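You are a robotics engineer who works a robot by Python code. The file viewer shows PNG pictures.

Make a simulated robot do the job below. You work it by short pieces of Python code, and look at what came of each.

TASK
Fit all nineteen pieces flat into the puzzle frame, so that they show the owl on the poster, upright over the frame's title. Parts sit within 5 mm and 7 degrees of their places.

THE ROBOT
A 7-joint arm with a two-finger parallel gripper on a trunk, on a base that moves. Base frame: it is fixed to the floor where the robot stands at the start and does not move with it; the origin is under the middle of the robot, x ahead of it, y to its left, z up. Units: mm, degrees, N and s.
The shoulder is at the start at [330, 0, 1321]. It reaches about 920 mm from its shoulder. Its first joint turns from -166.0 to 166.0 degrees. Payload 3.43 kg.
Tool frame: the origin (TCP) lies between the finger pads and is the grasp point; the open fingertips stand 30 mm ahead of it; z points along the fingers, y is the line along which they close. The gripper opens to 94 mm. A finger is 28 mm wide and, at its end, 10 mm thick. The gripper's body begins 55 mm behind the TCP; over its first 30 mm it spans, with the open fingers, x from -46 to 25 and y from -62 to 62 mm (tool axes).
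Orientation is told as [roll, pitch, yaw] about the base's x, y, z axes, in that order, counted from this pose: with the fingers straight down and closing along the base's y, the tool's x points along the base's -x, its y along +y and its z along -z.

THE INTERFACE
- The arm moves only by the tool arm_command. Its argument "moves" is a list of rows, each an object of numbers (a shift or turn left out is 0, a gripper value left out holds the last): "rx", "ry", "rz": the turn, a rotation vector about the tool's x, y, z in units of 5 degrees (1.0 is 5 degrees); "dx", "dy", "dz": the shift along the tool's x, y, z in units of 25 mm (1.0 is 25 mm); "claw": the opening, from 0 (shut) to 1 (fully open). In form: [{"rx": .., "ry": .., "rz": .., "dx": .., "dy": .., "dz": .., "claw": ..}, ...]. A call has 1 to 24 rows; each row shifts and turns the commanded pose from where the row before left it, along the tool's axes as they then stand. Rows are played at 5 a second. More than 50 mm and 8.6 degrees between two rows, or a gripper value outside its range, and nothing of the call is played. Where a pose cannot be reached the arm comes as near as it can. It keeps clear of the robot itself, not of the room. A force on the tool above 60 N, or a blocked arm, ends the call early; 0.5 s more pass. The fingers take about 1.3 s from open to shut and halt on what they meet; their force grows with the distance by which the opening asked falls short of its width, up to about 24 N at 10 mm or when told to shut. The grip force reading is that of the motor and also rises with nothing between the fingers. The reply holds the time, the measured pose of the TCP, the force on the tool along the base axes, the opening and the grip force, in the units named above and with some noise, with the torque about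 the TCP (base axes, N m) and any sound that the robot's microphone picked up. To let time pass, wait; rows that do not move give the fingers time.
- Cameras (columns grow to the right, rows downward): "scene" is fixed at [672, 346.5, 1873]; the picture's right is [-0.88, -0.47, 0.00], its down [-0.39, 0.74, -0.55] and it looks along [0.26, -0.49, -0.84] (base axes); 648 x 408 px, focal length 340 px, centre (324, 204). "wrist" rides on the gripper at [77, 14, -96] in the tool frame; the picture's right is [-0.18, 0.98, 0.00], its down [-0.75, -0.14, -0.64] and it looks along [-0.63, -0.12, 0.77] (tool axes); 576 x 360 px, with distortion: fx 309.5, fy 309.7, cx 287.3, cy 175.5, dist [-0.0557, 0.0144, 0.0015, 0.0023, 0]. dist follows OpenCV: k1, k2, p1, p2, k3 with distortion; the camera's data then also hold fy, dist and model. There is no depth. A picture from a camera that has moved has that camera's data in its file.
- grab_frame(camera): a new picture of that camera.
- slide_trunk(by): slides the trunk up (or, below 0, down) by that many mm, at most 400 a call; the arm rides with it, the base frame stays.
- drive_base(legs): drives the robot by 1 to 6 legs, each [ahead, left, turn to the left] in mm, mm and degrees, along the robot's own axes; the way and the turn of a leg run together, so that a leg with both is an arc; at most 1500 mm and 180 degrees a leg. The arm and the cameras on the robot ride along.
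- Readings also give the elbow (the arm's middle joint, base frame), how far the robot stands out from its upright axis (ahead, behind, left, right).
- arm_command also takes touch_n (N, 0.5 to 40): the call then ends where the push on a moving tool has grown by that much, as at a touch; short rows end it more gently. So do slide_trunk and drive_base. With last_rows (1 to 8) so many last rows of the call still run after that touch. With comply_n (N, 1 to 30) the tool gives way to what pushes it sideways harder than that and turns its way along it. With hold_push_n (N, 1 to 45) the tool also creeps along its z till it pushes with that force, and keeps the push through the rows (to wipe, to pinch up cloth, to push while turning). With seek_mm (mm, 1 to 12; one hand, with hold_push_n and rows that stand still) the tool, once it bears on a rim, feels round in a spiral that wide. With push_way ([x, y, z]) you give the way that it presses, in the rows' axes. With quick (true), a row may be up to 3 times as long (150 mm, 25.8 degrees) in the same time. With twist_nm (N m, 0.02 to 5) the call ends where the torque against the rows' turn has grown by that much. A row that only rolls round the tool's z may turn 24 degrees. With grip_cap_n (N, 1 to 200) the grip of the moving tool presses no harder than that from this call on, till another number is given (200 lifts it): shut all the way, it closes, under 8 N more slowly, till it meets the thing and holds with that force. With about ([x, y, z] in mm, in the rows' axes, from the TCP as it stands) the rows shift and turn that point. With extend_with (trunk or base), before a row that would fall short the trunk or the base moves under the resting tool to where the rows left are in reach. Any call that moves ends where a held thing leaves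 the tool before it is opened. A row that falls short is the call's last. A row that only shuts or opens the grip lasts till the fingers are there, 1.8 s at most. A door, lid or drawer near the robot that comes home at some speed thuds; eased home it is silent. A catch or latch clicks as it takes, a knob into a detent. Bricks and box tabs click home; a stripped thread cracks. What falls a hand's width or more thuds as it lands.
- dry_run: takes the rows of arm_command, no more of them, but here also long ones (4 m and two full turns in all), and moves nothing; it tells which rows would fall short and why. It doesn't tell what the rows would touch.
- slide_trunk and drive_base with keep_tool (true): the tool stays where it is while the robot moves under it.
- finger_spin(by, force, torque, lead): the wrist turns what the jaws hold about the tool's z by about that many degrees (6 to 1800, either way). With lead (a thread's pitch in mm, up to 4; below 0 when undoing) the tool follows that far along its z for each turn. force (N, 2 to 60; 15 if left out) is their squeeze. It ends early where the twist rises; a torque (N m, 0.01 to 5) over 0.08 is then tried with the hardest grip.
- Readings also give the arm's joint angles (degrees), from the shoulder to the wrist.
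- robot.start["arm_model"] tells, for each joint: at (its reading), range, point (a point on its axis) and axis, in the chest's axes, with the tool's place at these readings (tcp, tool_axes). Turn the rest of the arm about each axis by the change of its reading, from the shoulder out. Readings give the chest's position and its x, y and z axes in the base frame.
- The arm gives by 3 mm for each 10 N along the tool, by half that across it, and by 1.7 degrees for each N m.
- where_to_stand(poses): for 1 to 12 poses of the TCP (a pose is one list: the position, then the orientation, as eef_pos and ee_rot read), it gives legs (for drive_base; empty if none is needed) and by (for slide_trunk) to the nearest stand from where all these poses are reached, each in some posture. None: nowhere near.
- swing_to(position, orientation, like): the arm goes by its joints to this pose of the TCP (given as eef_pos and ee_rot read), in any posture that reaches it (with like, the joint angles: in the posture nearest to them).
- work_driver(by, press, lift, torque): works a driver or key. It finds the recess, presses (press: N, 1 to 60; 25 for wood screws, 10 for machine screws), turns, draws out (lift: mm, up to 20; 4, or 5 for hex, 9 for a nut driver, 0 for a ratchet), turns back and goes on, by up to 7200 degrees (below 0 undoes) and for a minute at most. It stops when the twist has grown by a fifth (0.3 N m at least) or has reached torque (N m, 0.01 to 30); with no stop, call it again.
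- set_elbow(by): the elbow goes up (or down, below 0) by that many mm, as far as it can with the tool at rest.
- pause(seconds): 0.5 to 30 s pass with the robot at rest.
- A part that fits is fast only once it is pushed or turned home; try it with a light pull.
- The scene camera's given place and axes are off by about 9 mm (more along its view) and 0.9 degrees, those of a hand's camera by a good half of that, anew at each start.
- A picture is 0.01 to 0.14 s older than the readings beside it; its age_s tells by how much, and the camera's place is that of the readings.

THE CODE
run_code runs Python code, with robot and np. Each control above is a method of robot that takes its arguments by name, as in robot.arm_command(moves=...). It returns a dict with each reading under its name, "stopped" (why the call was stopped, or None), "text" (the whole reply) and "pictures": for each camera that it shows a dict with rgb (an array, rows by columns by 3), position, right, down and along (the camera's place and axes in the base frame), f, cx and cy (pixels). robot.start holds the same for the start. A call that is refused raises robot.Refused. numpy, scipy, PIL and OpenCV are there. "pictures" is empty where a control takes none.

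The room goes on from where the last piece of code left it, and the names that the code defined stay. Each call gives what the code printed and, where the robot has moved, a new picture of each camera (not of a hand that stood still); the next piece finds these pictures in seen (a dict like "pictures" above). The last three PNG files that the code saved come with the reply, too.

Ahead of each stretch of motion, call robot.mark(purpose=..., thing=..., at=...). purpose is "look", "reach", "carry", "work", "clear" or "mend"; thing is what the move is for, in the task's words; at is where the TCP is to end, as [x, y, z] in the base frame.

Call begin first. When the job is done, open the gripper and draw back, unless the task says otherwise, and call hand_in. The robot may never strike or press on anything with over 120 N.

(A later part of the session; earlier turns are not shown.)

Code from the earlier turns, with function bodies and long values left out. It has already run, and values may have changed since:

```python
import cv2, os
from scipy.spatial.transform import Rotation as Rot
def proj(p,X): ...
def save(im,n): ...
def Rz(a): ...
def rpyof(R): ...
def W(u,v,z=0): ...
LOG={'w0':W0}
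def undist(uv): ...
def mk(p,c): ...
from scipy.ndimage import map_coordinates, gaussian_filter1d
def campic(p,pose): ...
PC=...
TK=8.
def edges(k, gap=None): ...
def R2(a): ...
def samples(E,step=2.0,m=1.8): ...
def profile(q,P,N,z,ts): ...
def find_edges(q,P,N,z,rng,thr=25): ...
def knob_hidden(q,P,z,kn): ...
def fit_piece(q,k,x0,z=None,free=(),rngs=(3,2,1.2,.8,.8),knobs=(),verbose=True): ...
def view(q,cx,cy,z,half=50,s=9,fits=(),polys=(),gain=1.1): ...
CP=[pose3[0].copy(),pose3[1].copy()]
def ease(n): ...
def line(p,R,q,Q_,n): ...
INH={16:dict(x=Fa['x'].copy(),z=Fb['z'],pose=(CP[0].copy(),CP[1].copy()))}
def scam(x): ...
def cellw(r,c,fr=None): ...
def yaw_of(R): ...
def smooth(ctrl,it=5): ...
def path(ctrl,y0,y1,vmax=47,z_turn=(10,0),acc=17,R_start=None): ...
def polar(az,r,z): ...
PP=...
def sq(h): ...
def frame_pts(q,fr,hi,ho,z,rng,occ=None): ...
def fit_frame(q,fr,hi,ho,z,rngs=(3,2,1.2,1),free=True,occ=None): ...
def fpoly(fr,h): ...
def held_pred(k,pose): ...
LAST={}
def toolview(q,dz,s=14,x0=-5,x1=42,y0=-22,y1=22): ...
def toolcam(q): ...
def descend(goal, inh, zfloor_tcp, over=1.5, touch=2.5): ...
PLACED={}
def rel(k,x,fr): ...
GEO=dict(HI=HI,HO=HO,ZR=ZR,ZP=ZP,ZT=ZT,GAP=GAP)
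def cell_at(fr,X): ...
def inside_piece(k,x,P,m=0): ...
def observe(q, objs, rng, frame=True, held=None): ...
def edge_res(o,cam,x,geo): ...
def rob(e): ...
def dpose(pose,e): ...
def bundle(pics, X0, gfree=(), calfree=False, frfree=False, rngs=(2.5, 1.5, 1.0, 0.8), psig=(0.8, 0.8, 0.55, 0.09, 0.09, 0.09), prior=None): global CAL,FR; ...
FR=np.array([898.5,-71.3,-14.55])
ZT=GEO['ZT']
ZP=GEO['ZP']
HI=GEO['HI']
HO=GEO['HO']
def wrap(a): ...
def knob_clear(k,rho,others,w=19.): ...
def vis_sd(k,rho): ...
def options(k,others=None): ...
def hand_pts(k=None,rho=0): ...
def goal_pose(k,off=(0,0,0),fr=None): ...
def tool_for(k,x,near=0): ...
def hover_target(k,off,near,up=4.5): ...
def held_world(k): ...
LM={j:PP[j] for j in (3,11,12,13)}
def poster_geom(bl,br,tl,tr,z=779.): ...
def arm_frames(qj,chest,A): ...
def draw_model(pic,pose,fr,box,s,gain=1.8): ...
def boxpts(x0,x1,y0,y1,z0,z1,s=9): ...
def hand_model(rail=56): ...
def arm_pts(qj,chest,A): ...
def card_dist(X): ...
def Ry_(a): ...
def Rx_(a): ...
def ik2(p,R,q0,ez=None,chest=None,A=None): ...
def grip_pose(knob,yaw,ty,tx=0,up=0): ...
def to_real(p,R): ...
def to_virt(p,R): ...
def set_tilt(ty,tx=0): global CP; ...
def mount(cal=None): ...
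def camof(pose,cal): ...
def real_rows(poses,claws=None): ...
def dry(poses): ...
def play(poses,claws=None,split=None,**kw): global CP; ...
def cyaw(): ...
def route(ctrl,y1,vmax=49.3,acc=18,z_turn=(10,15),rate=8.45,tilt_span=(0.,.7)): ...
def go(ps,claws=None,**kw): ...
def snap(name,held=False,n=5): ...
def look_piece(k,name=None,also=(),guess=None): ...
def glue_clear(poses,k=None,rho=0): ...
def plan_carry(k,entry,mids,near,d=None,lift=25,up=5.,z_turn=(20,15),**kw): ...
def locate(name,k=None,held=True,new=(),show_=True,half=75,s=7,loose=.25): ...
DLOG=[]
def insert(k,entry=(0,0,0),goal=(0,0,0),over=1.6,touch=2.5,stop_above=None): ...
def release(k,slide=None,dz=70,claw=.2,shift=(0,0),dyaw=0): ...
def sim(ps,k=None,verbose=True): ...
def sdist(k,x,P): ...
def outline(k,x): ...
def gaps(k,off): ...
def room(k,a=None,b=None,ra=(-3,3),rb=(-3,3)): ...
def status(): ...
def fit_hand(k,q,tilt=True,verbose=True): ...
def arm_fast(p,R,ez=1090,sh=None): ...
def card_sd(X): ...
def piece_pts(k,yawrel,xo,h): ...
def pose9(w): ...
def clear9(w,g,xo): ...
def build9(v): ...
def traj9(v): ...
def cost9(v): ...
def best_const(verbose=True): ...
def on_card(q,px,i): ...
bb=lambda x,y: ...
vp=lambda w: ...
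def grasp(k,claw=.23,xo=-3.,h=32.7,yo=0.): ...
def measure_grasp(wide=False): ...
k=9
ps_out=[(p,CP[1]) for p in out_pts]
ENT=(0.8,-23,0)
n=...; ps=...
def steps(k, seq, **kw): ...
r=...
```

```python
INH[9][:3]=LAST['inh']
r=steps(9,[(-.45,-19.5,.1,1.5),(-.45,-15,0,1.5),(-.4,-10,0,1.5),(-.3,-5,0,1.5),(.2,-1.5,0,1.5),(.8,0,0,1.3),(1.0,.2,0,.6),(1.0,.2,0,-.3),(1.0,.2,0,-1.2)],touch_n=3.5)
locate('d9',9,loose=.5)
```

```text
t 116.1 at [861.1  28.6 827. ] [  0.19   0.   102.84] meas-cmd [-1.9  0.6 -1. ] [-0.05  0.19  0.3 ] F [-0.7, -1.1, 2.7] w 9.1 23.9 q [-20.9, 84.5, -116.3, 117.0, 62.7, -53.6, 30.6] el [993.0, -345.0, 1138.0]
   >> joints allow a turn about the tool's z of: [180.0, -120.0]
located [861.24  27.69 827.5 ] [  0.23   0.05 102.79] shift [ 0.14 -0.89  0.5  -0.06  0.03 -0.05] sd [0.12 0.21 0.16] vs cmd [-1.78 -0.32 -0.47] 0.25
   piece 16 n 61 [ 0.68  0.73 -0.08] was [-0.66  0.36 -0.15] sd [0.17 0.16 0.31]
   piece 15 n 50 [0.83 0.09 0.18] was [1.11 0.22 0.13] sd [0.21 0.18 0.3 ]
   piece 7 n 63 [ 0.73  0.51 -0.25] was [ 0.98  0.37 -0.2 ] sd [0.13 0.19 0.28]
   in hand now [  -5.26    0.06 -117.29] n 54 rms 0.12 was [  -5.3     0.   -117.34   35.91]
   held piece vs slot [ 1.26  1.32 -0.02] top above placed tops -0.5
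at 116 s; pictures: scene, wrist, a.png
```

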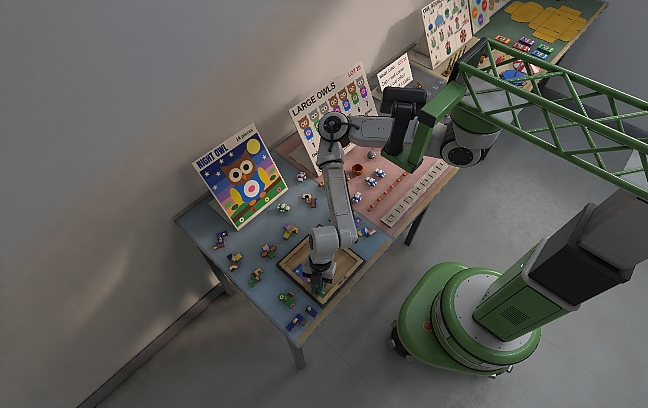

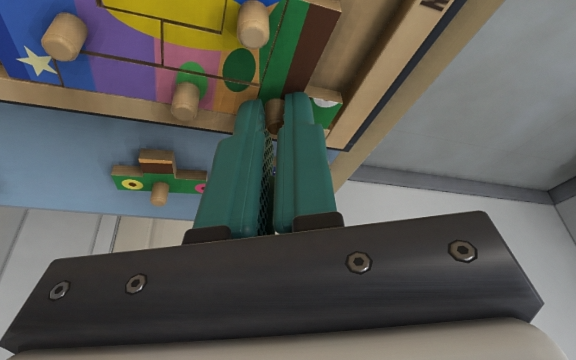

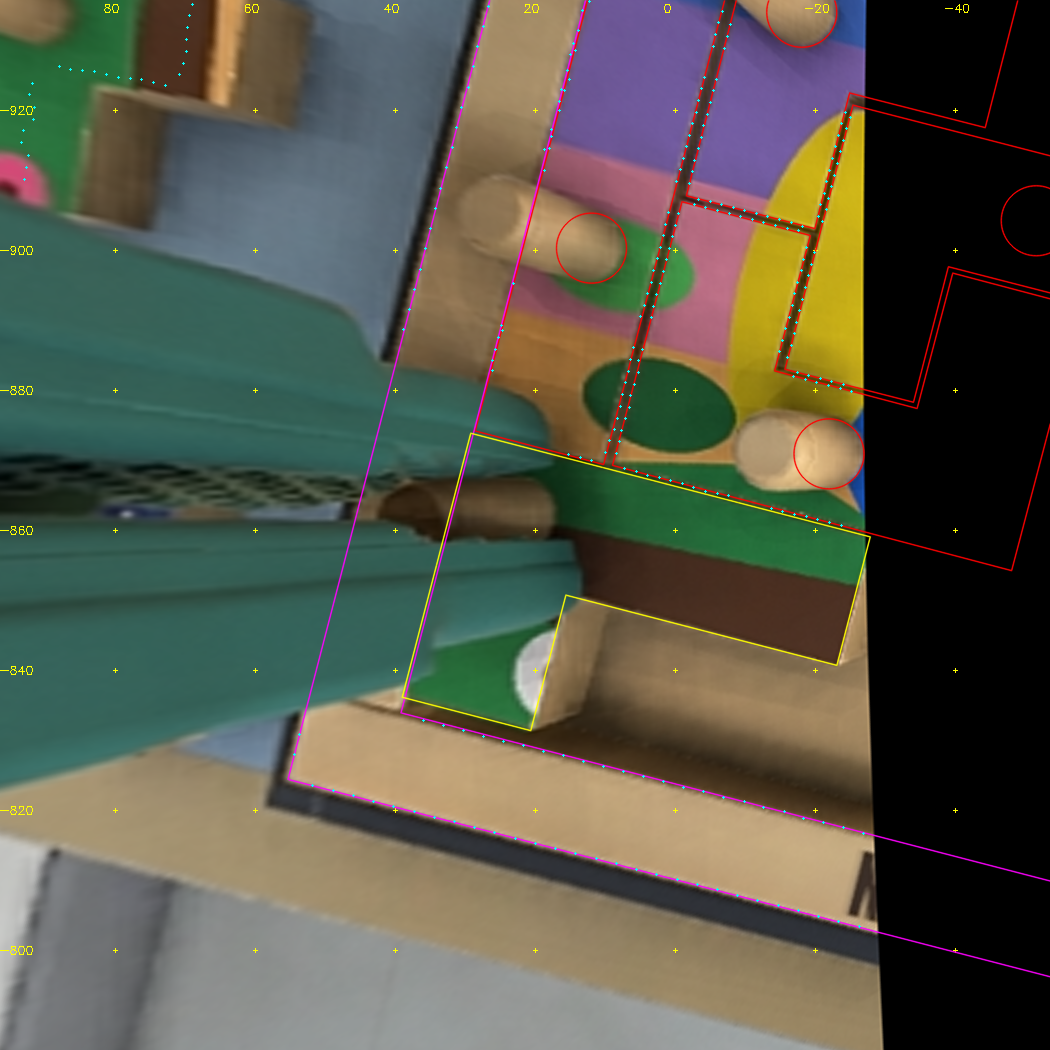

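```python
r=release(9,dz=62,shift=(0,-12))
locate('v9',9,held=False,new=(9,),loose=.4); status(); options(12)
set_tilt(0); k=12; pre=np.r_[PP[k][:2],ZT+55]
ctrl=[CP[0],(CP[0]+pre)/2+[12,0,18],pre+[0,0,32],pre]
ps=route(ctrl,93,z_turn=(0,12)); dry(ps); o=sim(ps)
```

```text
t 118.0 at [861.3  16.7 889.8] [  0.17  -0.01 102.8 ] meas-cmd [-1.8  0.7 -0.2] [-0.03  0.17  0.26] F [0.4, -0.2, 0.7] w 19.0 0.1 q [-18.2, 90.9, -111.5, 123.3, 69.1, -55.8, 31.1] el [999.0, -357.0, 1184.0]
   >> joints allow a turn about the tool's z of: [170.0, -140.0]
located [860.85  15.31 889.42] [  0.2    0.02 102.78] shift [-0.41 -1.4  -0.37 -0.04  0.02 -0.02] sd [0.17 0.25 0.26] vs cmd [-2.17 -0.71 -0.54] 0.24
   piece 16 n 65 [1.03 0.85 0.15] was [ 0.68  0.73 -0.08] sd [0.23 0.17 0.3 ]
   piece 9 n 56 [1.2  0.9  0.74] was [ 1.26  1.32 -0.02] sd [0.18 0.29 0.58]
{16: [1.0, 0.9, 0.1], 15: [0.9, -0.0, 0.1], 17: [1.0, -0.7, -0.1], 18: [0.4, 0.2, 0.1], 7: [0.8, 0.5, -0.3], 9: [1.2, 0.9, 0.7]}
piece 12 yaw 90 turn -105
  [-180 pick -89 place 165 clr 17 sd 0.18] [-165 pick -74 place -179 clr 16 sd 0.16] [-150 pick -59 place -164 clr 15 sd 0.15] [-135 pick -44 place -149 clr 12 sd 0.23] [-120 pick -29 place -134 clr 12 sd 0.57] [-105 pick -14 place -119 clr 14 sd 0.53] [-90 pick 0 place -104 clr 16 sd 0.52] [-75 pick 15 place -89 clr 14 sd 0.53] [-60 pick 30 place -74 clr 12 sd 0.57] [-45 pick 45 place -59 clr 12 sd 0.63] [-30 pick 60 place -44 clr 15 sd 0.72] [-15 pick 75 place -29 clr 19 sd 0.21] [0 pick 90 place -14 clr 17 sd 0.18] [15 pick 105 place 0 clr 16 sd 0.16] [30 pick 120 place 15 clr 15 sd 0.15] [45 pick 135 place 30 clr 12 sd 0.23] [60 pick 150 place 45 clr 12 sd 0.57] [75 pick 165 place 60 clr 14 sd 0.53] [90 pick -179 place 75 clr 16 sd 0.52] [105 pick -164 place 90 clr 14 sd 0.53] [120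 pick -149 place 105 clr 12 sd 0.57] [135 pick -134 place 120 clr 12 sd 0.63] [150 pick -119 place 135 clr 15 sd 0.72] [165 pick -104 place 150 clr 19 sd 0.21]
9 rows, max step 40.9 mm 3.25 deg: every row is in reach
hand-card  339  326  306  285  267  250  226  204  200
 arm-card  198  196  194  195  198  204  207  199  193
     glue  425  418  405  394  383  374  359  339  333
 hand low   76   76   74   73   71   69   63   45   33
  arm low  253  256  259  261  262  261  255  237  225
       ik    0    0    0    0    0    0    0    0    0
       q7   32   32   32   31   31   30   28   27   27
  elbow z 1191 1200 1210 1220 1230 1240 1244 1228 1218
at 118 s; pictures: scene, wrist, a.png
```

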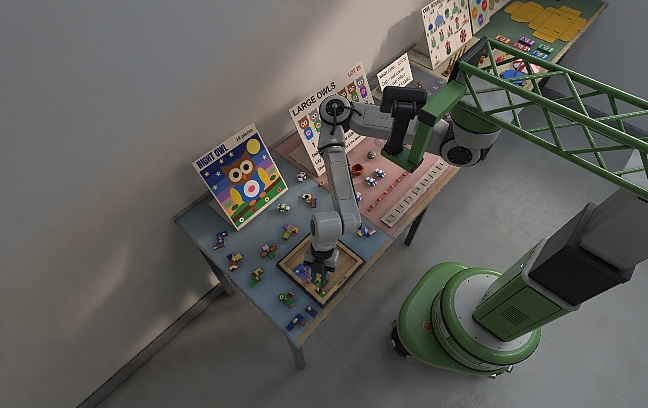

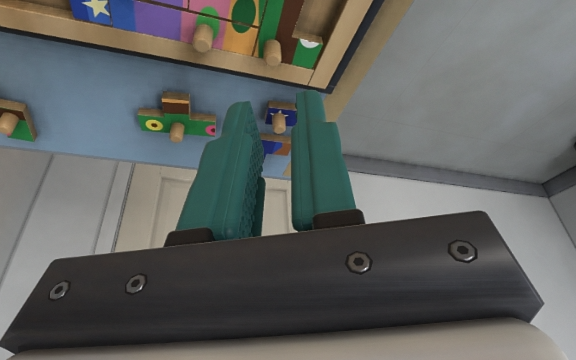

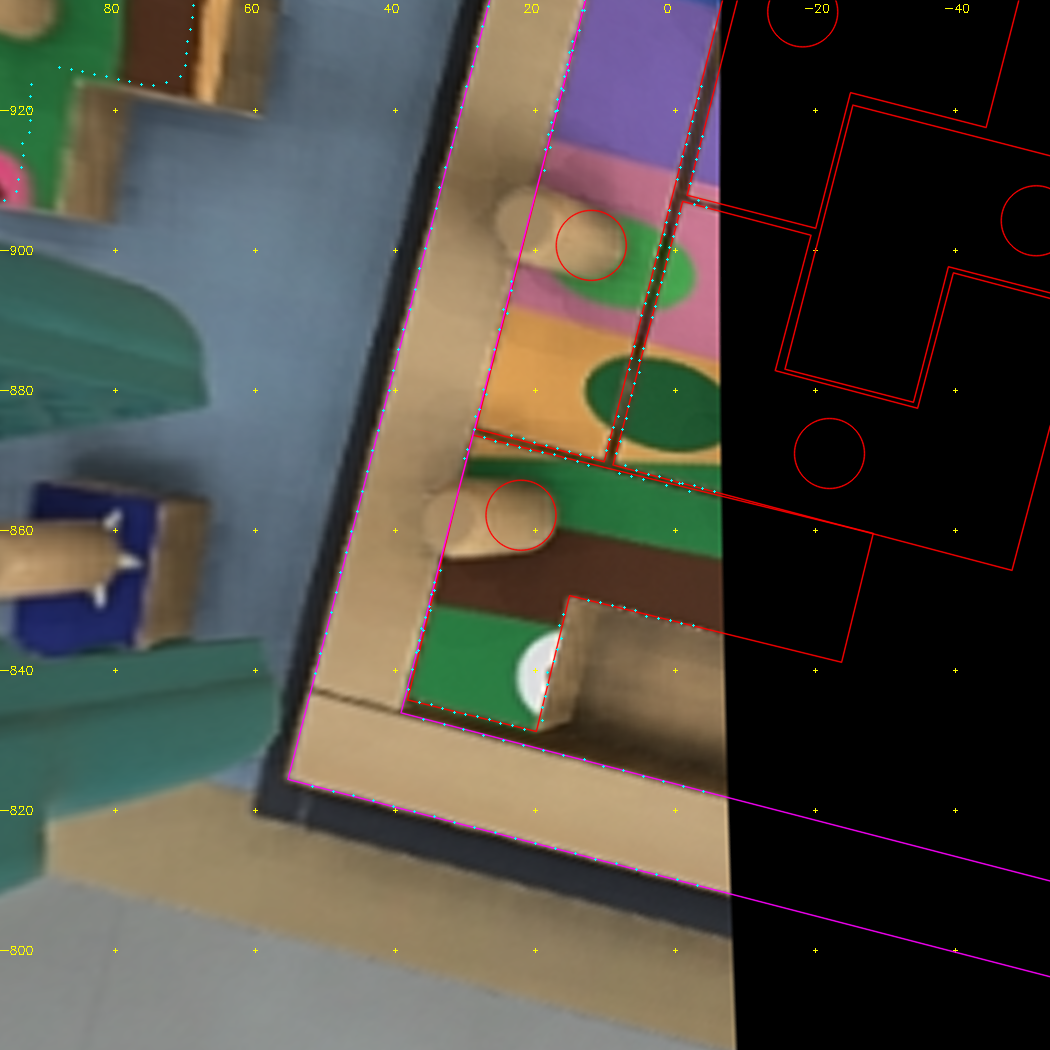

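```python
PLACED[9]=goal_pose(9,(1.2,.85,.2))
ps=route(ctrl,101,z_turn=(0,12))
robot.mark(purpose='reach',thing='green bar puzzle piece',at=list(np.r_[PP[k][:2],ZT+32.7]))
r=go(ps,[.23]*len(ps)); look_piece(12); LM.pop(12)
```

```text
t 120.3 at [ 927.  -248.4  839.9] [ -0.03  -0.32 101.3 ] meas-cmd [-3.4  1.  -2.1] [0.32 0.03 0.3 ] F [-0.3, 0.1, 0.7] w 20.9 0.0 q [8.8, 98.5, -127.6, 139.6, 65.0, -59.6, 20.0] el [988.0, -537.0, 1226.0]
   >> joints allow a turn about the tool's z of: [180.0, -200.0]
piece 12 [ 928.41 -247.81   90.45] z 787.0 gap 0.52 rms 0.08 n 43/43 sd [0.1  0.05 0.17]
piece at [ 928.37 -247.82   90.45] dz -0.02 offset [1.4  0.62] above 52.9 rho 10.85
at 120 s; pictures: scene, wrist, a.png
```

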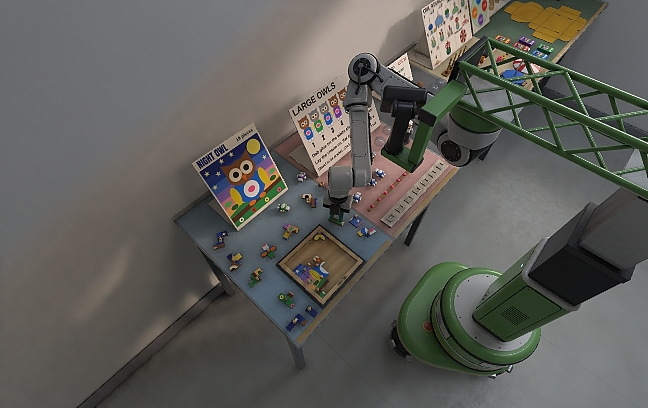

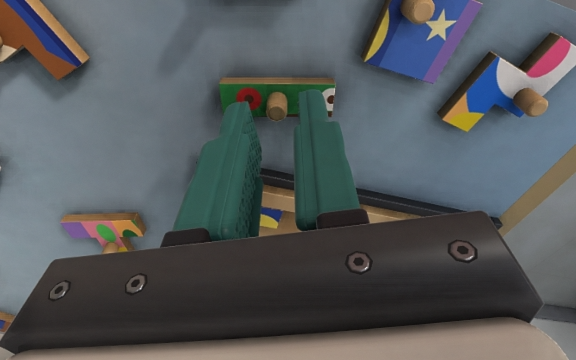

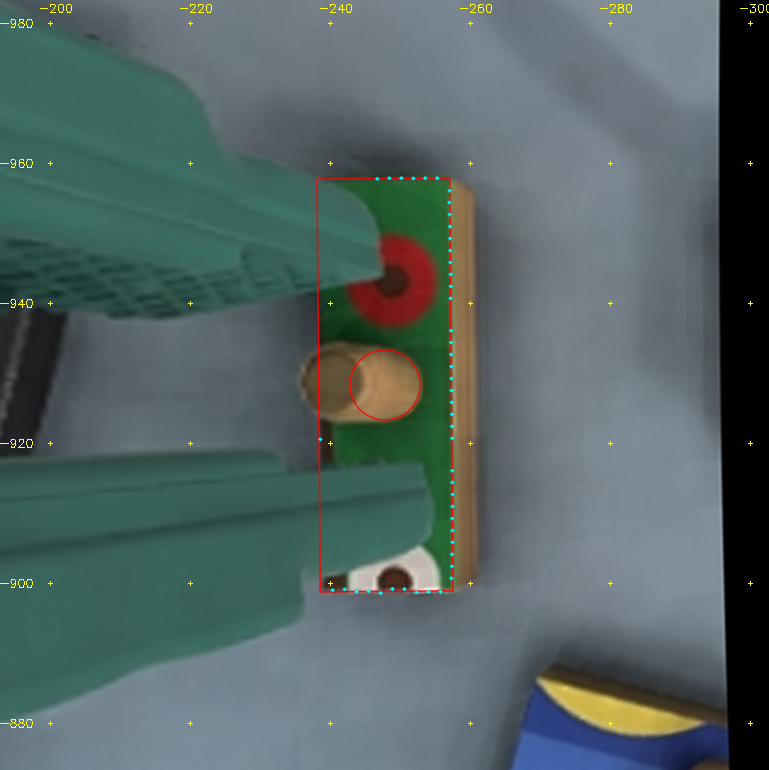

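```python
r=grasp(12,xo=-6)
CP[0]=CP[0]+[-2.2,0,-.8]; CP[1]=Rz(.25)@CP[1]; DF=np.zeros(3)
k=12; ENT=(.55,-1.8,0)
ps=plan_carry(k,ENT,[(CP[0]+np.r_[cellw(8,2),838])/2+[15,5,50]],-4,d=(-.3,1),lift=32,z_turn=(15,18)); dry(ps); o=sim(ps,k)
robot.mark(purpose='carry',thing='green bar puzzle piece',at=list(LAST['hv']-[0,0,13]))
if abs(INH[k][1])<.6 and 8.3<r['gripper_width']<9.8:
    r=go(ps,split=LAST['split']); locate('h12',12); x,v,F=fit_hand(k,LOG['h12'])
```

```text
t 122.5 at [ 928.2 -242.4  820.6] [ -0.01  -0.23 101.25] meas-cmd [-2.4  0.5 -1.2] [0.23 0.04 0.25] F [0.0, 0.1, -0.6] w 9.5 23.4 q [7.5, 95.5, -129.3, 137.2, 62.7, -59.9, 20.4] el [988.0, -531.0, 1204.0]
   >> mean force: [-0.04, 0.16, -0.16]
   >> joints allow a turn about the tool's z of: [180.0, -200.0]
piece 12 [ -5.97  -0.09 -10.9 ] z -33.2 gap 0.52 rms 0.10 n 42/42 sd [0.06 0.09 0.16]
in hand [ -5.97  -0.09 -10.9   33.18] expected yaw -10.85 heights [32.7  33.58 33.26]
21 rows, max step 16.8 mm 7.95 deg: every row is in reach
hand-card  199  207  221  235  247  256  266  277  288  298  310  322  332  342  352  361  360  356  355  355  354
 arm-card  190  195  194  188  181  176  172  166  163  159  158  158  160  168  180  185  189  188  188  188  188
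     glue  337  347  352  349  347  344  344  340  338  336  334  333  336  339  348  358  359  355  354  354  354
 hand low   13   27   35   40   44   48   51   53   55   57   58   58   58   58   56   51   37   25   22   20   18
  arm low  216  230  238  243  247  251  254  256  259  260  245  220  194  160  129  115  110  106  104  104  103
       ik    0    0    0    0    0    0    0    0    0    0    0    0    0    0    0    0    0    0    0    0    0
       q7   20   21   26   35   44   52   61   69   78   86   94  102  110  117  123  127  127  126  126  126  126
  elbow z 1215 1226 1226 1216 1205 1193 1182 1165 1150 1130 1109 1084 1060 1028  999  985  981  976  975  975  974
t 127.2 at [838.5 -14.  839.1] [ 0.31  0.3  -3.57] meas-cmd [1.1 1.2 0.5] [0.33 0.28 0.05] F [0.3, -0.6, -0.1] w 9.5 24.2 q [-25.3, 82.7, -109.8, 118.4, 73.8, -76.0, 137.0] el [981.0, -316.0, 1129.0]
   >> joints allow a turn about the tool's z of: [50.0, -290.0]
located [838.66 -14.96 839.14] [ 0.27  0.29 -3.66] shift [ 0.17 -0.95  0.02 -0.04 -0.01 -0.09] sd [0.06 0.09 0.09] vs cmd [1.24 0.21 0.5 ] -0.03
   in hand now [ -6.     0.06 -11.03] n 44 rms 0.10 was [ -5.97  -0.09 -10.9   33.18]
   held piece vs slot [ 1.73 -1.93 -0.03] top above placed tops 13.9
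planar [ -6.     0.04 -11.03] | 6dof [ -5.9   -0.02 -10.96  33.43   0.17   0.13] sd [0.13 0.09 0.26 0.23 0.45 0.9 ]
at 127 s; pictures: scene, wrist, a.png
```

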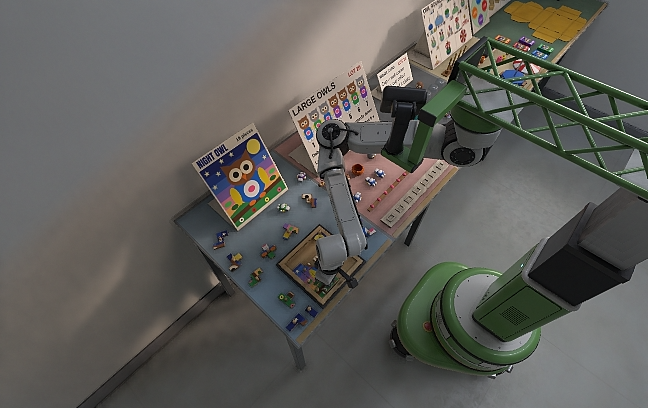

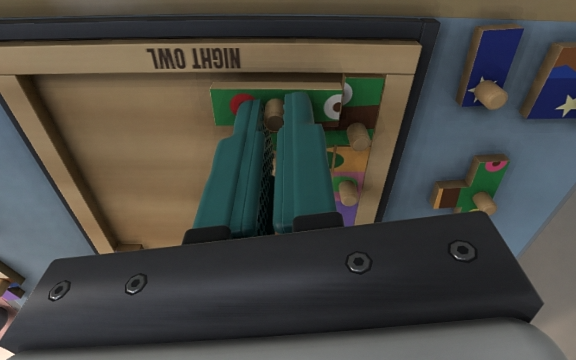

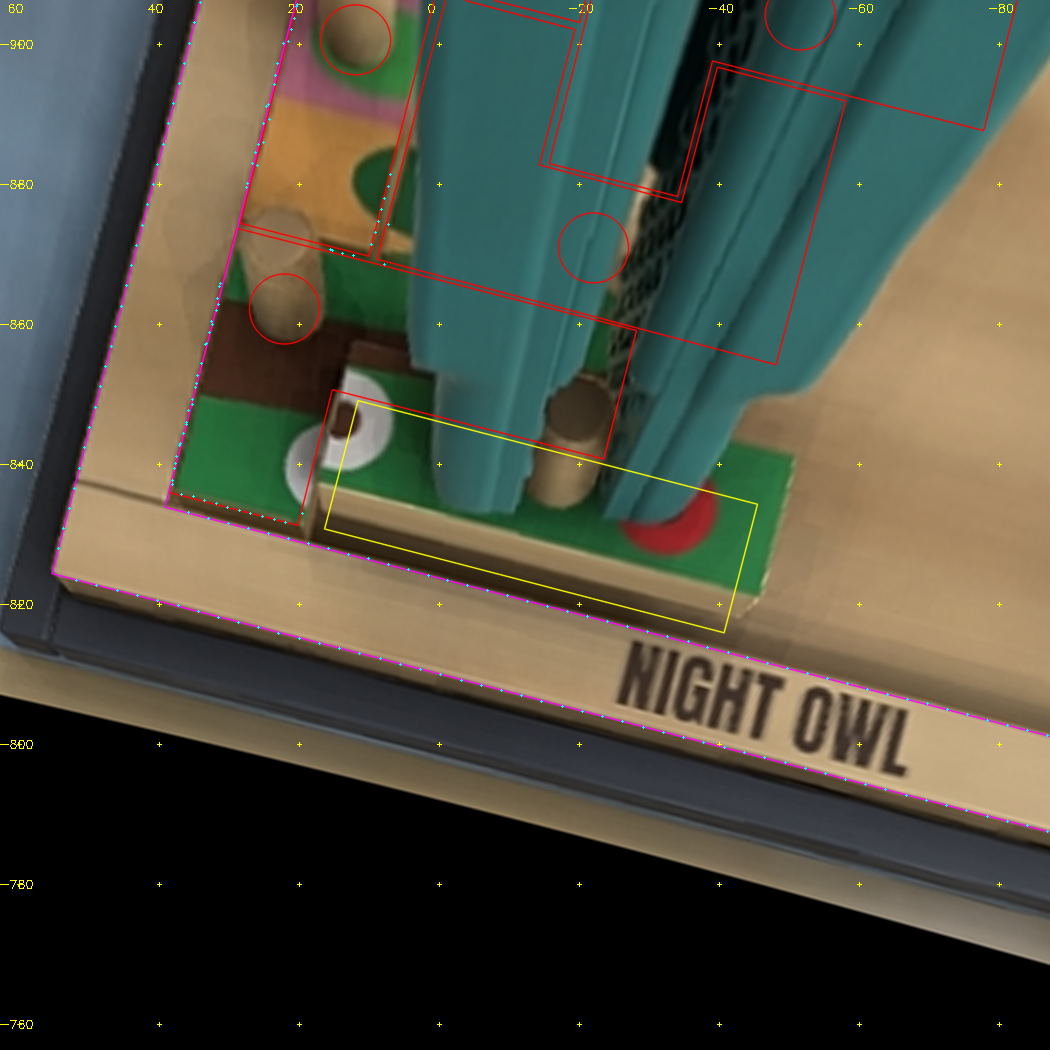

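```python
INH[12]=np.array([-5.95,0,-10.97,33.3])
r=insert(12,(1.05,-1.3,0),(.5,1.0,0))
locate('d12',12,loose=.4)
```

```text
correction [-0.88  0.67] 0.11 above entry 5.4
t 129.7 at [838.7 -11.8 824.7] [-0.15  0.04 -3.59] meas-cmd [2.  0.2 1.5] [-0.15  0.05 -0.07] F [0.2, -0.2, 0.9] w 9.5 24.0 q [-26.2, 81.4, -110.8, 116.6, 72.6, -75.8, 136.7] el [984.0, -309.0, 1121.0]
   >> joints allow a turn about the tool's z of: [50.0, -240.0]
STOPPED stopped in row 10: the force on the tool changed by as much as was asked; the commanded po (of 11)
located [838.45 -12.05 825.31] [-0.17  0.06 -3.68] shift [-0.28 -0.28  0.59 -0.02  0.01 -0.09] sd [0.06 0.09 0.09] vs cmd [ 1.68 -0.11  0.59] -0.16
   piece 16 n 19 [1.02 0.55 0.25] was [1.02 0.81 0.19] sd [0.37 0.24 0.39]
   piece 9 n 33 [1.55 0.62 0.29] was [1.26 0.99 0.19] sd [0.24 0.16 0.34]
   in hand now [ -6.35   0.06 -10.73] n 43 rms 0.13 was [ -5.95   0.   -10.97  33.3 ]
   held piece vs slot [ 0.99  0.71 -0.13] top above placed tops -0.0
at 130 s; pictures: scene, wrist, a.png
```

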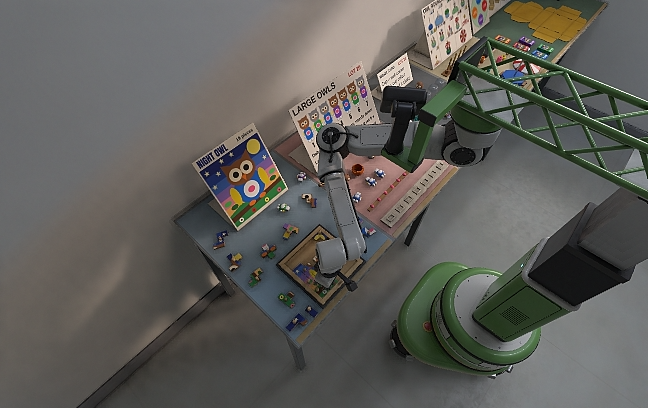

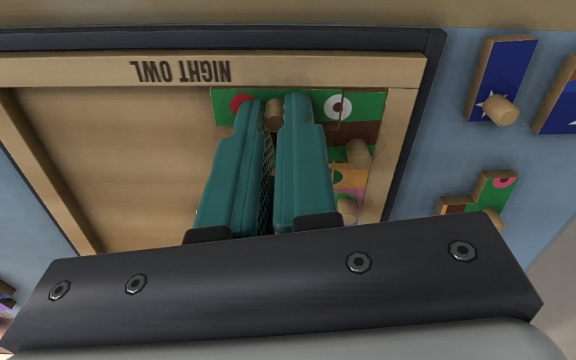

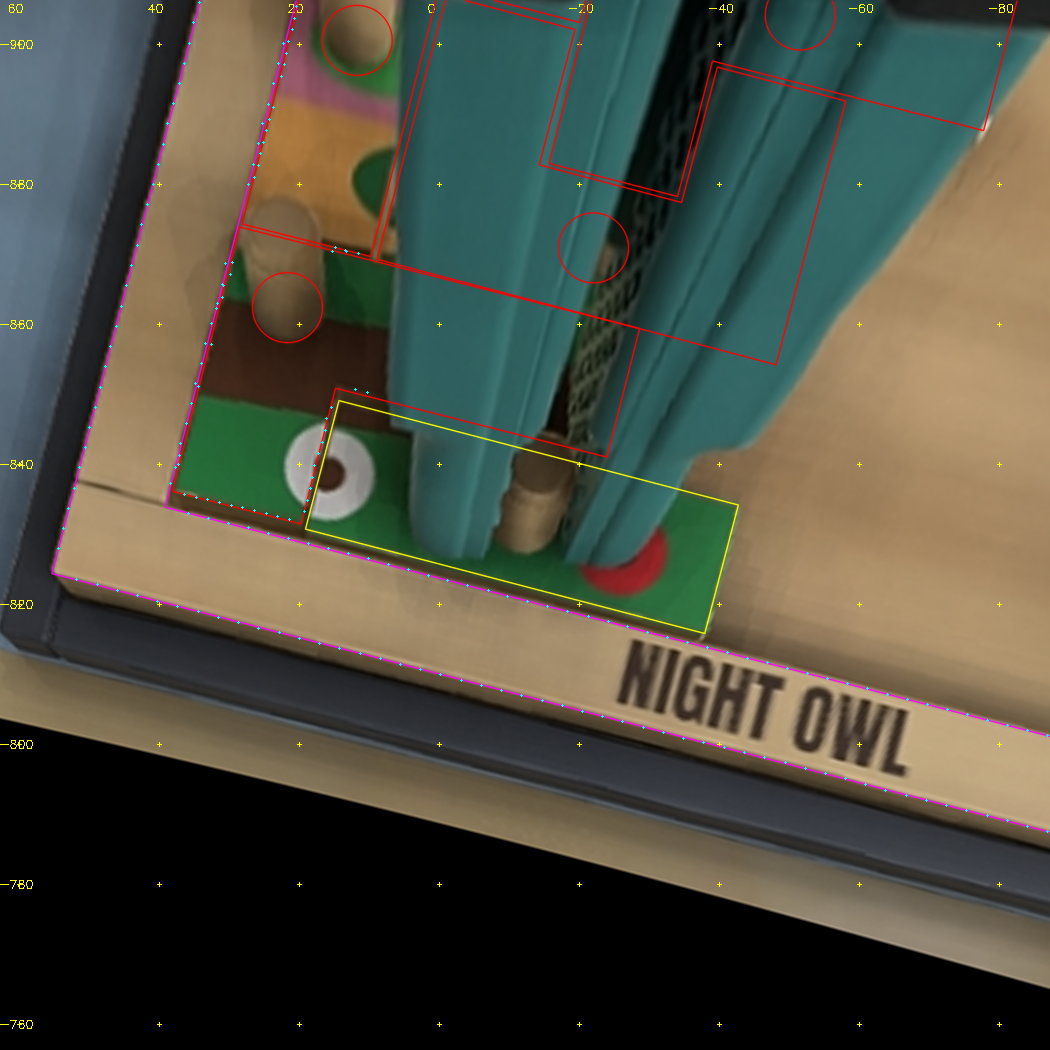

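```python
def release(k,slide=None,dz=70,claw=.2,shift=(0,0),dyaw=0):
    p=CP[0].copy(); Q_=CP[1]; ps=[]; cl=[]; x=held_world(k); y0=cyaw()
    if slide is not None:
        d=np.r_[R2(FR[2])@np.array(slide[:2]),0]; x=x+np.r_[d[:2],slide[2]]
        for a,h in((.4,.6),(.9,.6),(1,.3)): ps.append((p+d*a+[0,0,h],Rz(slide[2]*a)@Q_)); cl.append(0)
        ps.append(ps[-1]); cl.append(0); p,Q_=ps[-1]
    e=p+[shift[0],shift[1],dz]
    robot.mark(purpose='clear',thing='puzzle piece just placed',at=list(e))
    up=[(p,Q_),(p+[0,0,5],Q_),(p+[0,0,19],Q_),(p+[shift[0]*.5,shift[1]*.5,19+(dz-19)*.65],Rz(dyaw/2)@Q_),(e,Rz(dyaw)@Q_)]
    r=play(ps+up,cl+[claw]*len(up)); PLACED[k]=x; return r
r=release(12,slide=(-1.2,.2,.1),dz=62)
locate('v12',12,held=False,new=(12,),loose=.4); status(); options(6)
```

```text
t 132.1 at [837.6 -10.1 887.5] [-0.14 -0.05 -3.64] meas-cmd [1.9 1.3 0.5] [-0.15 -0.04 -0.22] F [0.0, -0.3, 1.4] w 19.3 0.1 q [-25.4, 86.8, -104.1, 120.7, 80.1, -79.7, 137.5] el [986.0, -313.0, 1160.0]
   >> joints allow a turn about the tool's z of: [40.0, -310.0]
located [837.25 -11.15 887.14] [-0.16  0.02 -3.65] shift [-0.33 -1.03 -0.33 -0.02  0.07 -0.01] sd [0.1  0.11 0.1 ] vs cmd [1.59 0.3  0.12] -0.23
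   piece 16 n 20 [1.07 0.35 0.29] was [1.02 0.55 0.25] sd [0.37 0.24 0.38]
   piece 15 n 20 [ 1.03 -0.27  0.17] was [ 0.91 -0.04  0.12] sd [0.24 0.35 0.37]
   piece 17 n 28 [ 0.68 -0.76 -0.07] was [ 0.96 -0.68 -0.14] sd [0.21 0.19 0.36]
   piece 9 n 69 [1.91 0.72 0.18] was [1.55 0.62 0.29] sd [0.16 0.12 0.3 ]
   piece 12 n 47 [-1.63  0.54  3.89] was [-0.21  0.91 -0.03] sd [0.11 0.13 0.32]
{16: [1.1, 0.4, 0.3], 15: [1.0, -0.3, 0.2], 17: [0.7, -0.8, -0.1], 18: [0.5, 0.2, 0.1], 7: [0.8, 0.5, -0.3], 9: [1.9, 0.7, 0.2], 12: [-1.6, 0.5, 3.9]}
piece 6 yaw -24 turn 9
  [-180 pick 155 place 165 clr 17 sd 0.14] [-165 pick 170 place -179 clr 16 sd 0.13] [-150 pick -174 place -164 clr 19 sd 0.13] [-135 pick -159 place -149 clr 18 sd 0.16] [-120 pick -144 place -134 clr 16 sd 0.19] [-105 pick -129 place -119 clr 17 sd 0.16] [-90 pick -114 place -104 clr 20 sd 0.14] [-75 pick -99 place -89 clr 17 sd 0.13] [-60 pick -84 place -74 clr 16 sd 0.13] [-45 pick -69 place -59 clr 18 sd 0.16] [-30 pick -54 place -44 clr 19 sd 0.19] [-15 pick -39 place -29 clr 16 sd 0.16] [0 pick -24 place -14 clr 17 sd 0.14] [15 pick -9 place 0 clr 16 sd 0.13] [30 pick 5 place 15 clr 19 sd 0.13] [45 pick 20 place 30 clr 18 sd 0.16] [60 pick 35 place 45 clr 16 sd 0.19] [75 pick 50 place 60 clr 17 sd 0.16] [90 pick 65 place 75 clr 20 sd 0.14] [105 pick 80 place 90 clr 17 sd 0.13] [120 pick 95 place 105 clr 16 sd 0.13] [135 pick 110 place 120 clr 18 sd 0.16] [150 pick 125 place 135 clr 19 sd 0.19] [165 pick 140 place 150 clr 16 sd 0.16]
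at 132 s; pictures: scene, wrist, a.png
```

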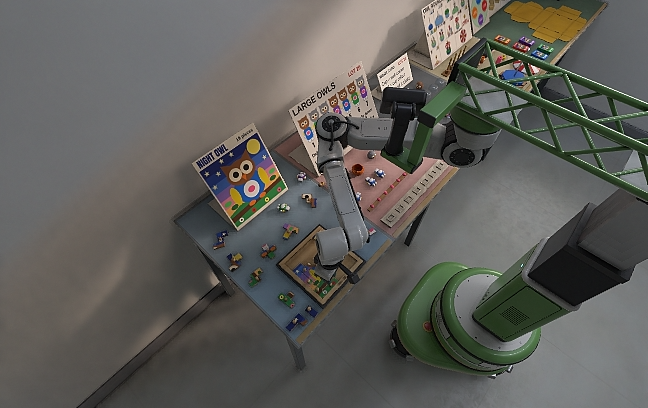

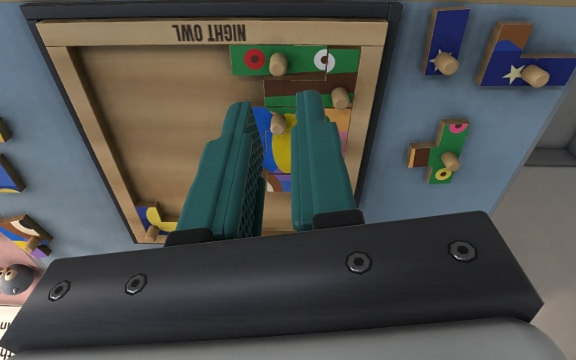

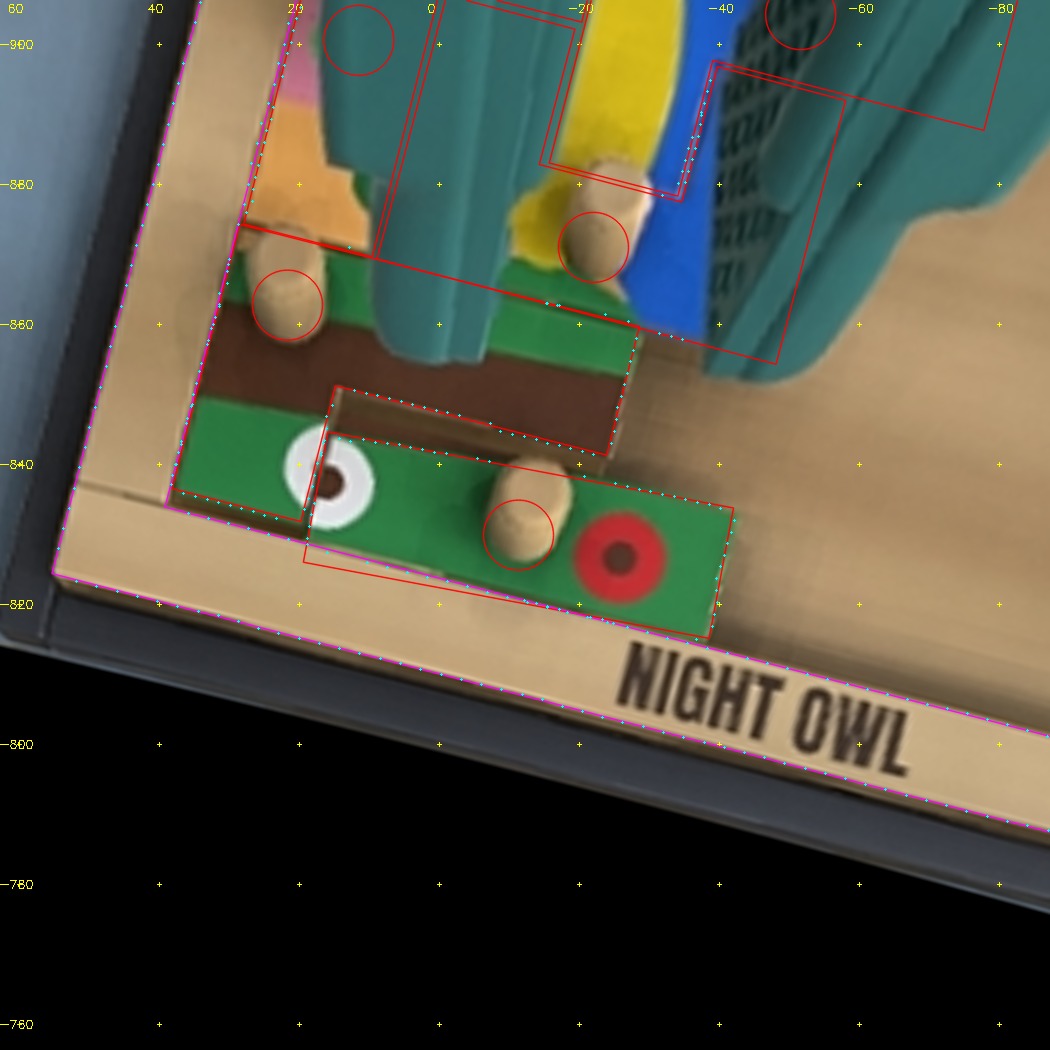

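```python
from scipy.ndimage import gaussian_filter
PRINT={}
def add_print(k,q,x,z):
    s=5; g=np.arange(-52,52,1/s); A,Bq=np.meshgrid(g,g,indexing='ij'); p=np.stack([A,Bq],-1).reshape(-1,2); P=x[:2]+p@R2(x[2]).T
    uv=proj(q,np.c_[P,np.full(len(P),z)]).astype(np.float32).reshape(len(g),len(g),2)
    im=cv2.remap(q['rgb'].astype(np.float32),uv[...,0],uv[...,1],cv2.INTER_CUBIC); m=cv2.remap(q['mask'],uv[...,0],uv[...,1],cv2.INTER_NEAREST,borderValue=255)==0
    m&=inside_piece(k,np.zeros(3),p,.01).reshape(m.shape)&~knob_hidden(q,P,z,[x[:2]]).reshape(m.shape); m=cv2.erode(m.astype(np.uint8),np.ones((21,21),np.uint8))>0
    gx=np.stack([gaussian_filter(im[...,c],1.5,order=(1,0)) for c in range(3)],-1)*s; gy=np.stack([gaussian_filter(im[...,c],1.5,order=(0,1)) for c in range(3)],-1)*s
    a=(gx*gx).sum(-1);b=(gx*gy).sum(-1);c=(gy*gy).sum(-1); ang=.5*np.arctan2(2*b,a-c); mag=np.sqrt((a+c+np.hypot(a-c,2*b))/2); n=np.stack([np.cos(ang),np.sin(ang)],-1)
    I,J=np.nonzero(m&(mag>22)); nn=n[I,J]; f0=mag[I,J]; fp=map_coordinates(mag,[I+nn[:,0],J+nn[:,1]],order=1); fm=map_coordinates(mag,[I-nn[:,0],J-nn[:,1]],order=1)
    ok=(f0>=fp)&(f0>fm); I,J,nn,f0,fp,fm=[v[ok] for v in(I,J,nn,f0,fp,fm)]; d=.5*(fm-fp)/(fm-2*f0+fp); pts=np.c_[g[I],g[J]]+nn*d[:,None]/s
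    col=lambda t:np.stack([map_coordinates(im[...,c],[I+nn[:,0]*t*s,J+nn[:,1]*t*s],order=1) for c in range(3)],-1)+6
    c1,c2=col(1.1),col(-1.1); dch=np.linalg.norm(c1/c1.sum(1)[:,None]-c2/c2.sum(1)[:,None],axis=1); ratio=abs(np.log(c1.sum(1)/c2.sum(1)))
    good=(dch>.06)|(ratio>1.); P0,N0=PRINT.get(k,(np.zeros((0,2)),np.zeros((0,2))))
    for i in np.argsort(-f0):
        if good[i] and (len(P0)==0 or np.linalg.norm(P0-pts[i],axis=1).min()>1.7): P0=np.vstack([P0,pts[i]]);N0=np.vstack([N0,nn[i]])
    PRINT[k]=(P0,N0)
    o=np.clip(im*130/np.percentile(im[m],75),0,255).astype(np.uint8)[::-1,::-1].copy()
    for a_ in P0: cv2.circle(o,(int((52-a_[1])*s),int((52-a_[0])*s)),1,(255,0,255),-1)
    return cv2.resize(o,(380,380),interpolation=cv2.INTER_AREA)
tiles=[]
for k,n,g_ in((16,'w3c',(721.7,-819,-19)),(16,'p16a',(722,-819.3,-19)),(15,'p16a',PP[15]),(17,'p17a',(648.9,-756,173.2)),(18,'p18a',(1063,-904,122)),(7,'p7a',(1170.9,-68.8,-100.9)),(9,'p9a',(1245.65,-405.9,-160.5)),(12,'p12a',(928.4,-247.8,90.45))):
    F=fit_piece(LOG[n],k,g_,z=ZT,rngs=(2.5,1.5,1,.8),free=('z',)); tiles.append(add_print(k,LOG[n],F['x'],F['z']))
save(np.vstack([np.hstack(tiles[:4]),np.hstack(tiles[4:])]),'b.png')
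_observe=observe
def observe(q,objs,rng,frame=True,held=None):
    O=_observe(q,objs,rng,frame,held); c=np.array(q['position']); kn=[x[:2] for k,x,zn in objs.values()]
    for key,(k,x,zn) in objs.items():
        if k not in PRINT or len(PRINT[k][0])==0: continue
        p,n=PRINT[k]; z=GEO[zn]; P=x[:2]+p@R2(x[2]).T; N=n@R2(x[2]).T; d3=np.c_[P,np.full(len(P),z)]-c; dist=np.linalg.norm(d3,axis=1); vis=d3@np.array(q['along'])>.55*dist
        if not vis.any(): continue
        p,n,P,N,dist=p[vis],n[vis],P[vis],N[vis],dist[vis]; off,ok,st=find_edges(q,P,N,z,min(rng,1.5),thr=14); ok&=~knob_hidden(q,P,z,kn)
        if held is not None:
            for zz in(held[2],held[2]-TK/2,held[2]-TK):
                if zz>z+.5: ok&=~inside_piece(held[0],held[1],P+(c[:2]-P)*(zz-z)/(c[2]-z),1.5)
        if not ok.any(): continue
        px=dist/310; sig=.3*px*np.sqrt(1+(np.sum((c[:2]-P)*N,1)/(c[2]-z))**2)/np.clip(st*px/35,.4,1); X=P+N*off[:,None]
        O.append(dict(key=key,p=p[ok],n=n[ok],d=undist(proj(q,np.c_[X,np.full(len(X),z)])[ok]),sig=sig[ok],zn=zn,gn='GAP',sg=0,X=X[ok]))
    return O
def locate(name,k=None,held=True,new=(),show_=True,half=75,s=7,loose=.25,q=None):
    q=snap(name,held) if q is None else q; H=(k,INH[k]) if held else None; ps=(1.2,1.2,.6,.09,.09,.09)
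    objs={'t%d'%j:(j,'ZT') for j in LM}; X0={'t%d'%j:np.array(LM[j]) for j in LM}; prior={'t%d'%j:(.3,.3,.25) for j in LM}
    B0=bundle([dict(q=q,objs={**objs,**{j:(j,'ZP') for j in PLACED if j not in new}},held=H)],{**X0,**{j:PLACED[j] for j in PLACED if j not in new}},prior={**prior,**{j:(.1,.1,.1) for j in PLACED}},rngs=(3,2,1.3),psig=ps)
    e=B0['E'][0]; q1=campic(q,(B0['poses'][0][0],q['pose'][1])); q1['pose']=(B0['poses'][0][0]-[0,0,0],q['pose'][1])
    for j in PLACED: objs[j]=(j,'ZP'); X0[j]=PLACED[j]; prior[j]=(1,1,1) if j in new else (loose,loose,loose)
    B=bundle([dict(q=q1,objs=objs,held=H)],X0,prior=prior,rngs=(1.25,1.,.8,.8),psig=ps)
    pose=B['poses'][0]; qq=campic(q,pose); LOG[name]=qq; LAST['r']['pose']=pose; LAST['B']=B
    dR=np.degrees(Rot.from_matrix(pose[1]@CP[1].T).as_rotvec())
    print('located',pose[0].round(2),rpyof(pose[1]).round(2),'shift',(pose[0]-q['pose'][0]).round(2),'sd',B['sdE'][0][:3].round(2),'vs cmd',(pose[0]-CP[0]).round(2),dR.round(2))
    DLOG.append((name,(pose[0]-CP[0]).round(2),dR.round(2))); seen_={}
    for o in B['OB'][0]: seen_[o['key']]=seen_.get(o['key'],0)+len(o['p'])
    for j in PLACED:
        if seen_.get(j,0)>8:
            if j in new or np.abs(B['X'][j]-PLACED[j]).max()>.2: print('   piece',j,'n',seen_[j],rel(j,B['X'][j],FR).round(2),'was',rel(j,PLACED[j],FR).round(2),'sd',B['sdX'][j].round(2))
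            PLACED[j]=B['X'][j]
    polys=[(fpoly(FR,HI),(255,0,255)),(fpoly(FR,HO),(255,0,255))]
    if held:
        x,v,F=fit_hand(k,q,verbose=False); print('   in hand now',x.round(2),'6dof',v.round(2),'was',INH[k].round(2)); LAST['inh']=x; LAST['inh6']=v
        x=held_world(k); print('   held piece vs slot',rel(k,x,FR).round(2),'top above placed tops %.1f'%(pose[0][2]-INH[k][3]-ZP))
        polys.append(([(x[:2]+R2(x[2])@a,x[:2]+R2(x[2])@b) for a,b,n in edges(k)],(255,255,0)))
    if show_:
        c=cellw(*PC[k][1]); im=view(qq,c[0],c[1],ZP,half,s,[(j,dict(x=PLACED[j])) for j in PLACED],polys,gain=1.3)
        for o in B['OB'][0]:
            for X in o['X']: cv2.circle(im,(int((c[1]+half-X[1])*s),int((c[0]+half-X[0])*s)),1,(0,255,255),-1)
        save(im,'a.png')
PLACED[12]=goal_pose(12,(-.3,.8,0)); PLACED[9]=goal_pose(9,(1.4,.8,.2))
locate('v12',12,held=False,new=(12,9),loose=.4,q=LOG['v12']); status()
```

```text
piece 16 [ 719.91 -818.15  -18.93] z 790.3 gap 0.52 rms 0.09 n 78/79 sd [0.33 0.15 0.09 0.62]
piece 16 [ 721.78 -819.34  -19.08] z 787.2 gap 0.52 rms 0.08 n 63/63 sd [0.14 0.09 0.1  0.37]
piece 15 [ 761.61 -761.67  -93.54] z 786.1 gap 0.52 rms 0.12 n 98/103 sd [0.18 0.07 0.11 0.25]
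piece 17 [ 648.99 -755.83  173.27] z 786.5 gap 0.52 rms 0.10 n 43/46 sd [0.15 0.23 0.29 0.61]
piece 18 [1063.11 -904.17  122.18] z 787.4 gap 0.52 rms 0.10 n 62/64 sd [0.08 0.1  0.17 0.35]
piece 7 [1170.88  -68.75 -100.85] z 787.0 gap 0.52 rms 0.11 n 43/44 sd [0.06 0.18 0.2  0.36]
piece 9 [1245.7  -405.91 -160.49] z 786.9 gap 0.52 rms 0.09 n 51/55 sd [0.17 0.19 0.18 0.32]
piece 12 [ 928.41 -247.82   90.45] z 787.0 gap 0.52 rms 0.08 n 43/43 sd [0.11 0.24 0.17 0.52]
located [837.29 -11.18 887.21] [-0.15  0.05 -3.65] shift [ 0.04 -0.03  0.07] sd [0.1  0.11 0.1 ] vs cmd [1.63 0.27 0.19] [-0.15  0.06 -0.23]
   piece 15 n 42 [ 1.09 -0.51  0.26] was [ 1.03 -0.27  0.17] sd [0.21 0.1  0.34]
   piece 9 n 80 [1.64 0.37 0.16] was [1.4 0.8 0.2] sd [0.09 0.12 0.17]
   piece 12 n 68 [-0.13  0.63 -0.21] was [-0.3  0.8  0. ] sd [0.09 0.11 0.23]
{16: [0.9, 0.3, 0.3], 15: [1.1, -0.5, 0.3], 17: [0.6, -0.7, -0.1], 18: [0.5, 0.1, 0.0], 7: [0.9, 0.6, -0.3], 9: [1.6, 0.4, 0.2], 12: [-0.1, 0.6, -0.2]}
at 132 s; pictures: b.png, a.png
```

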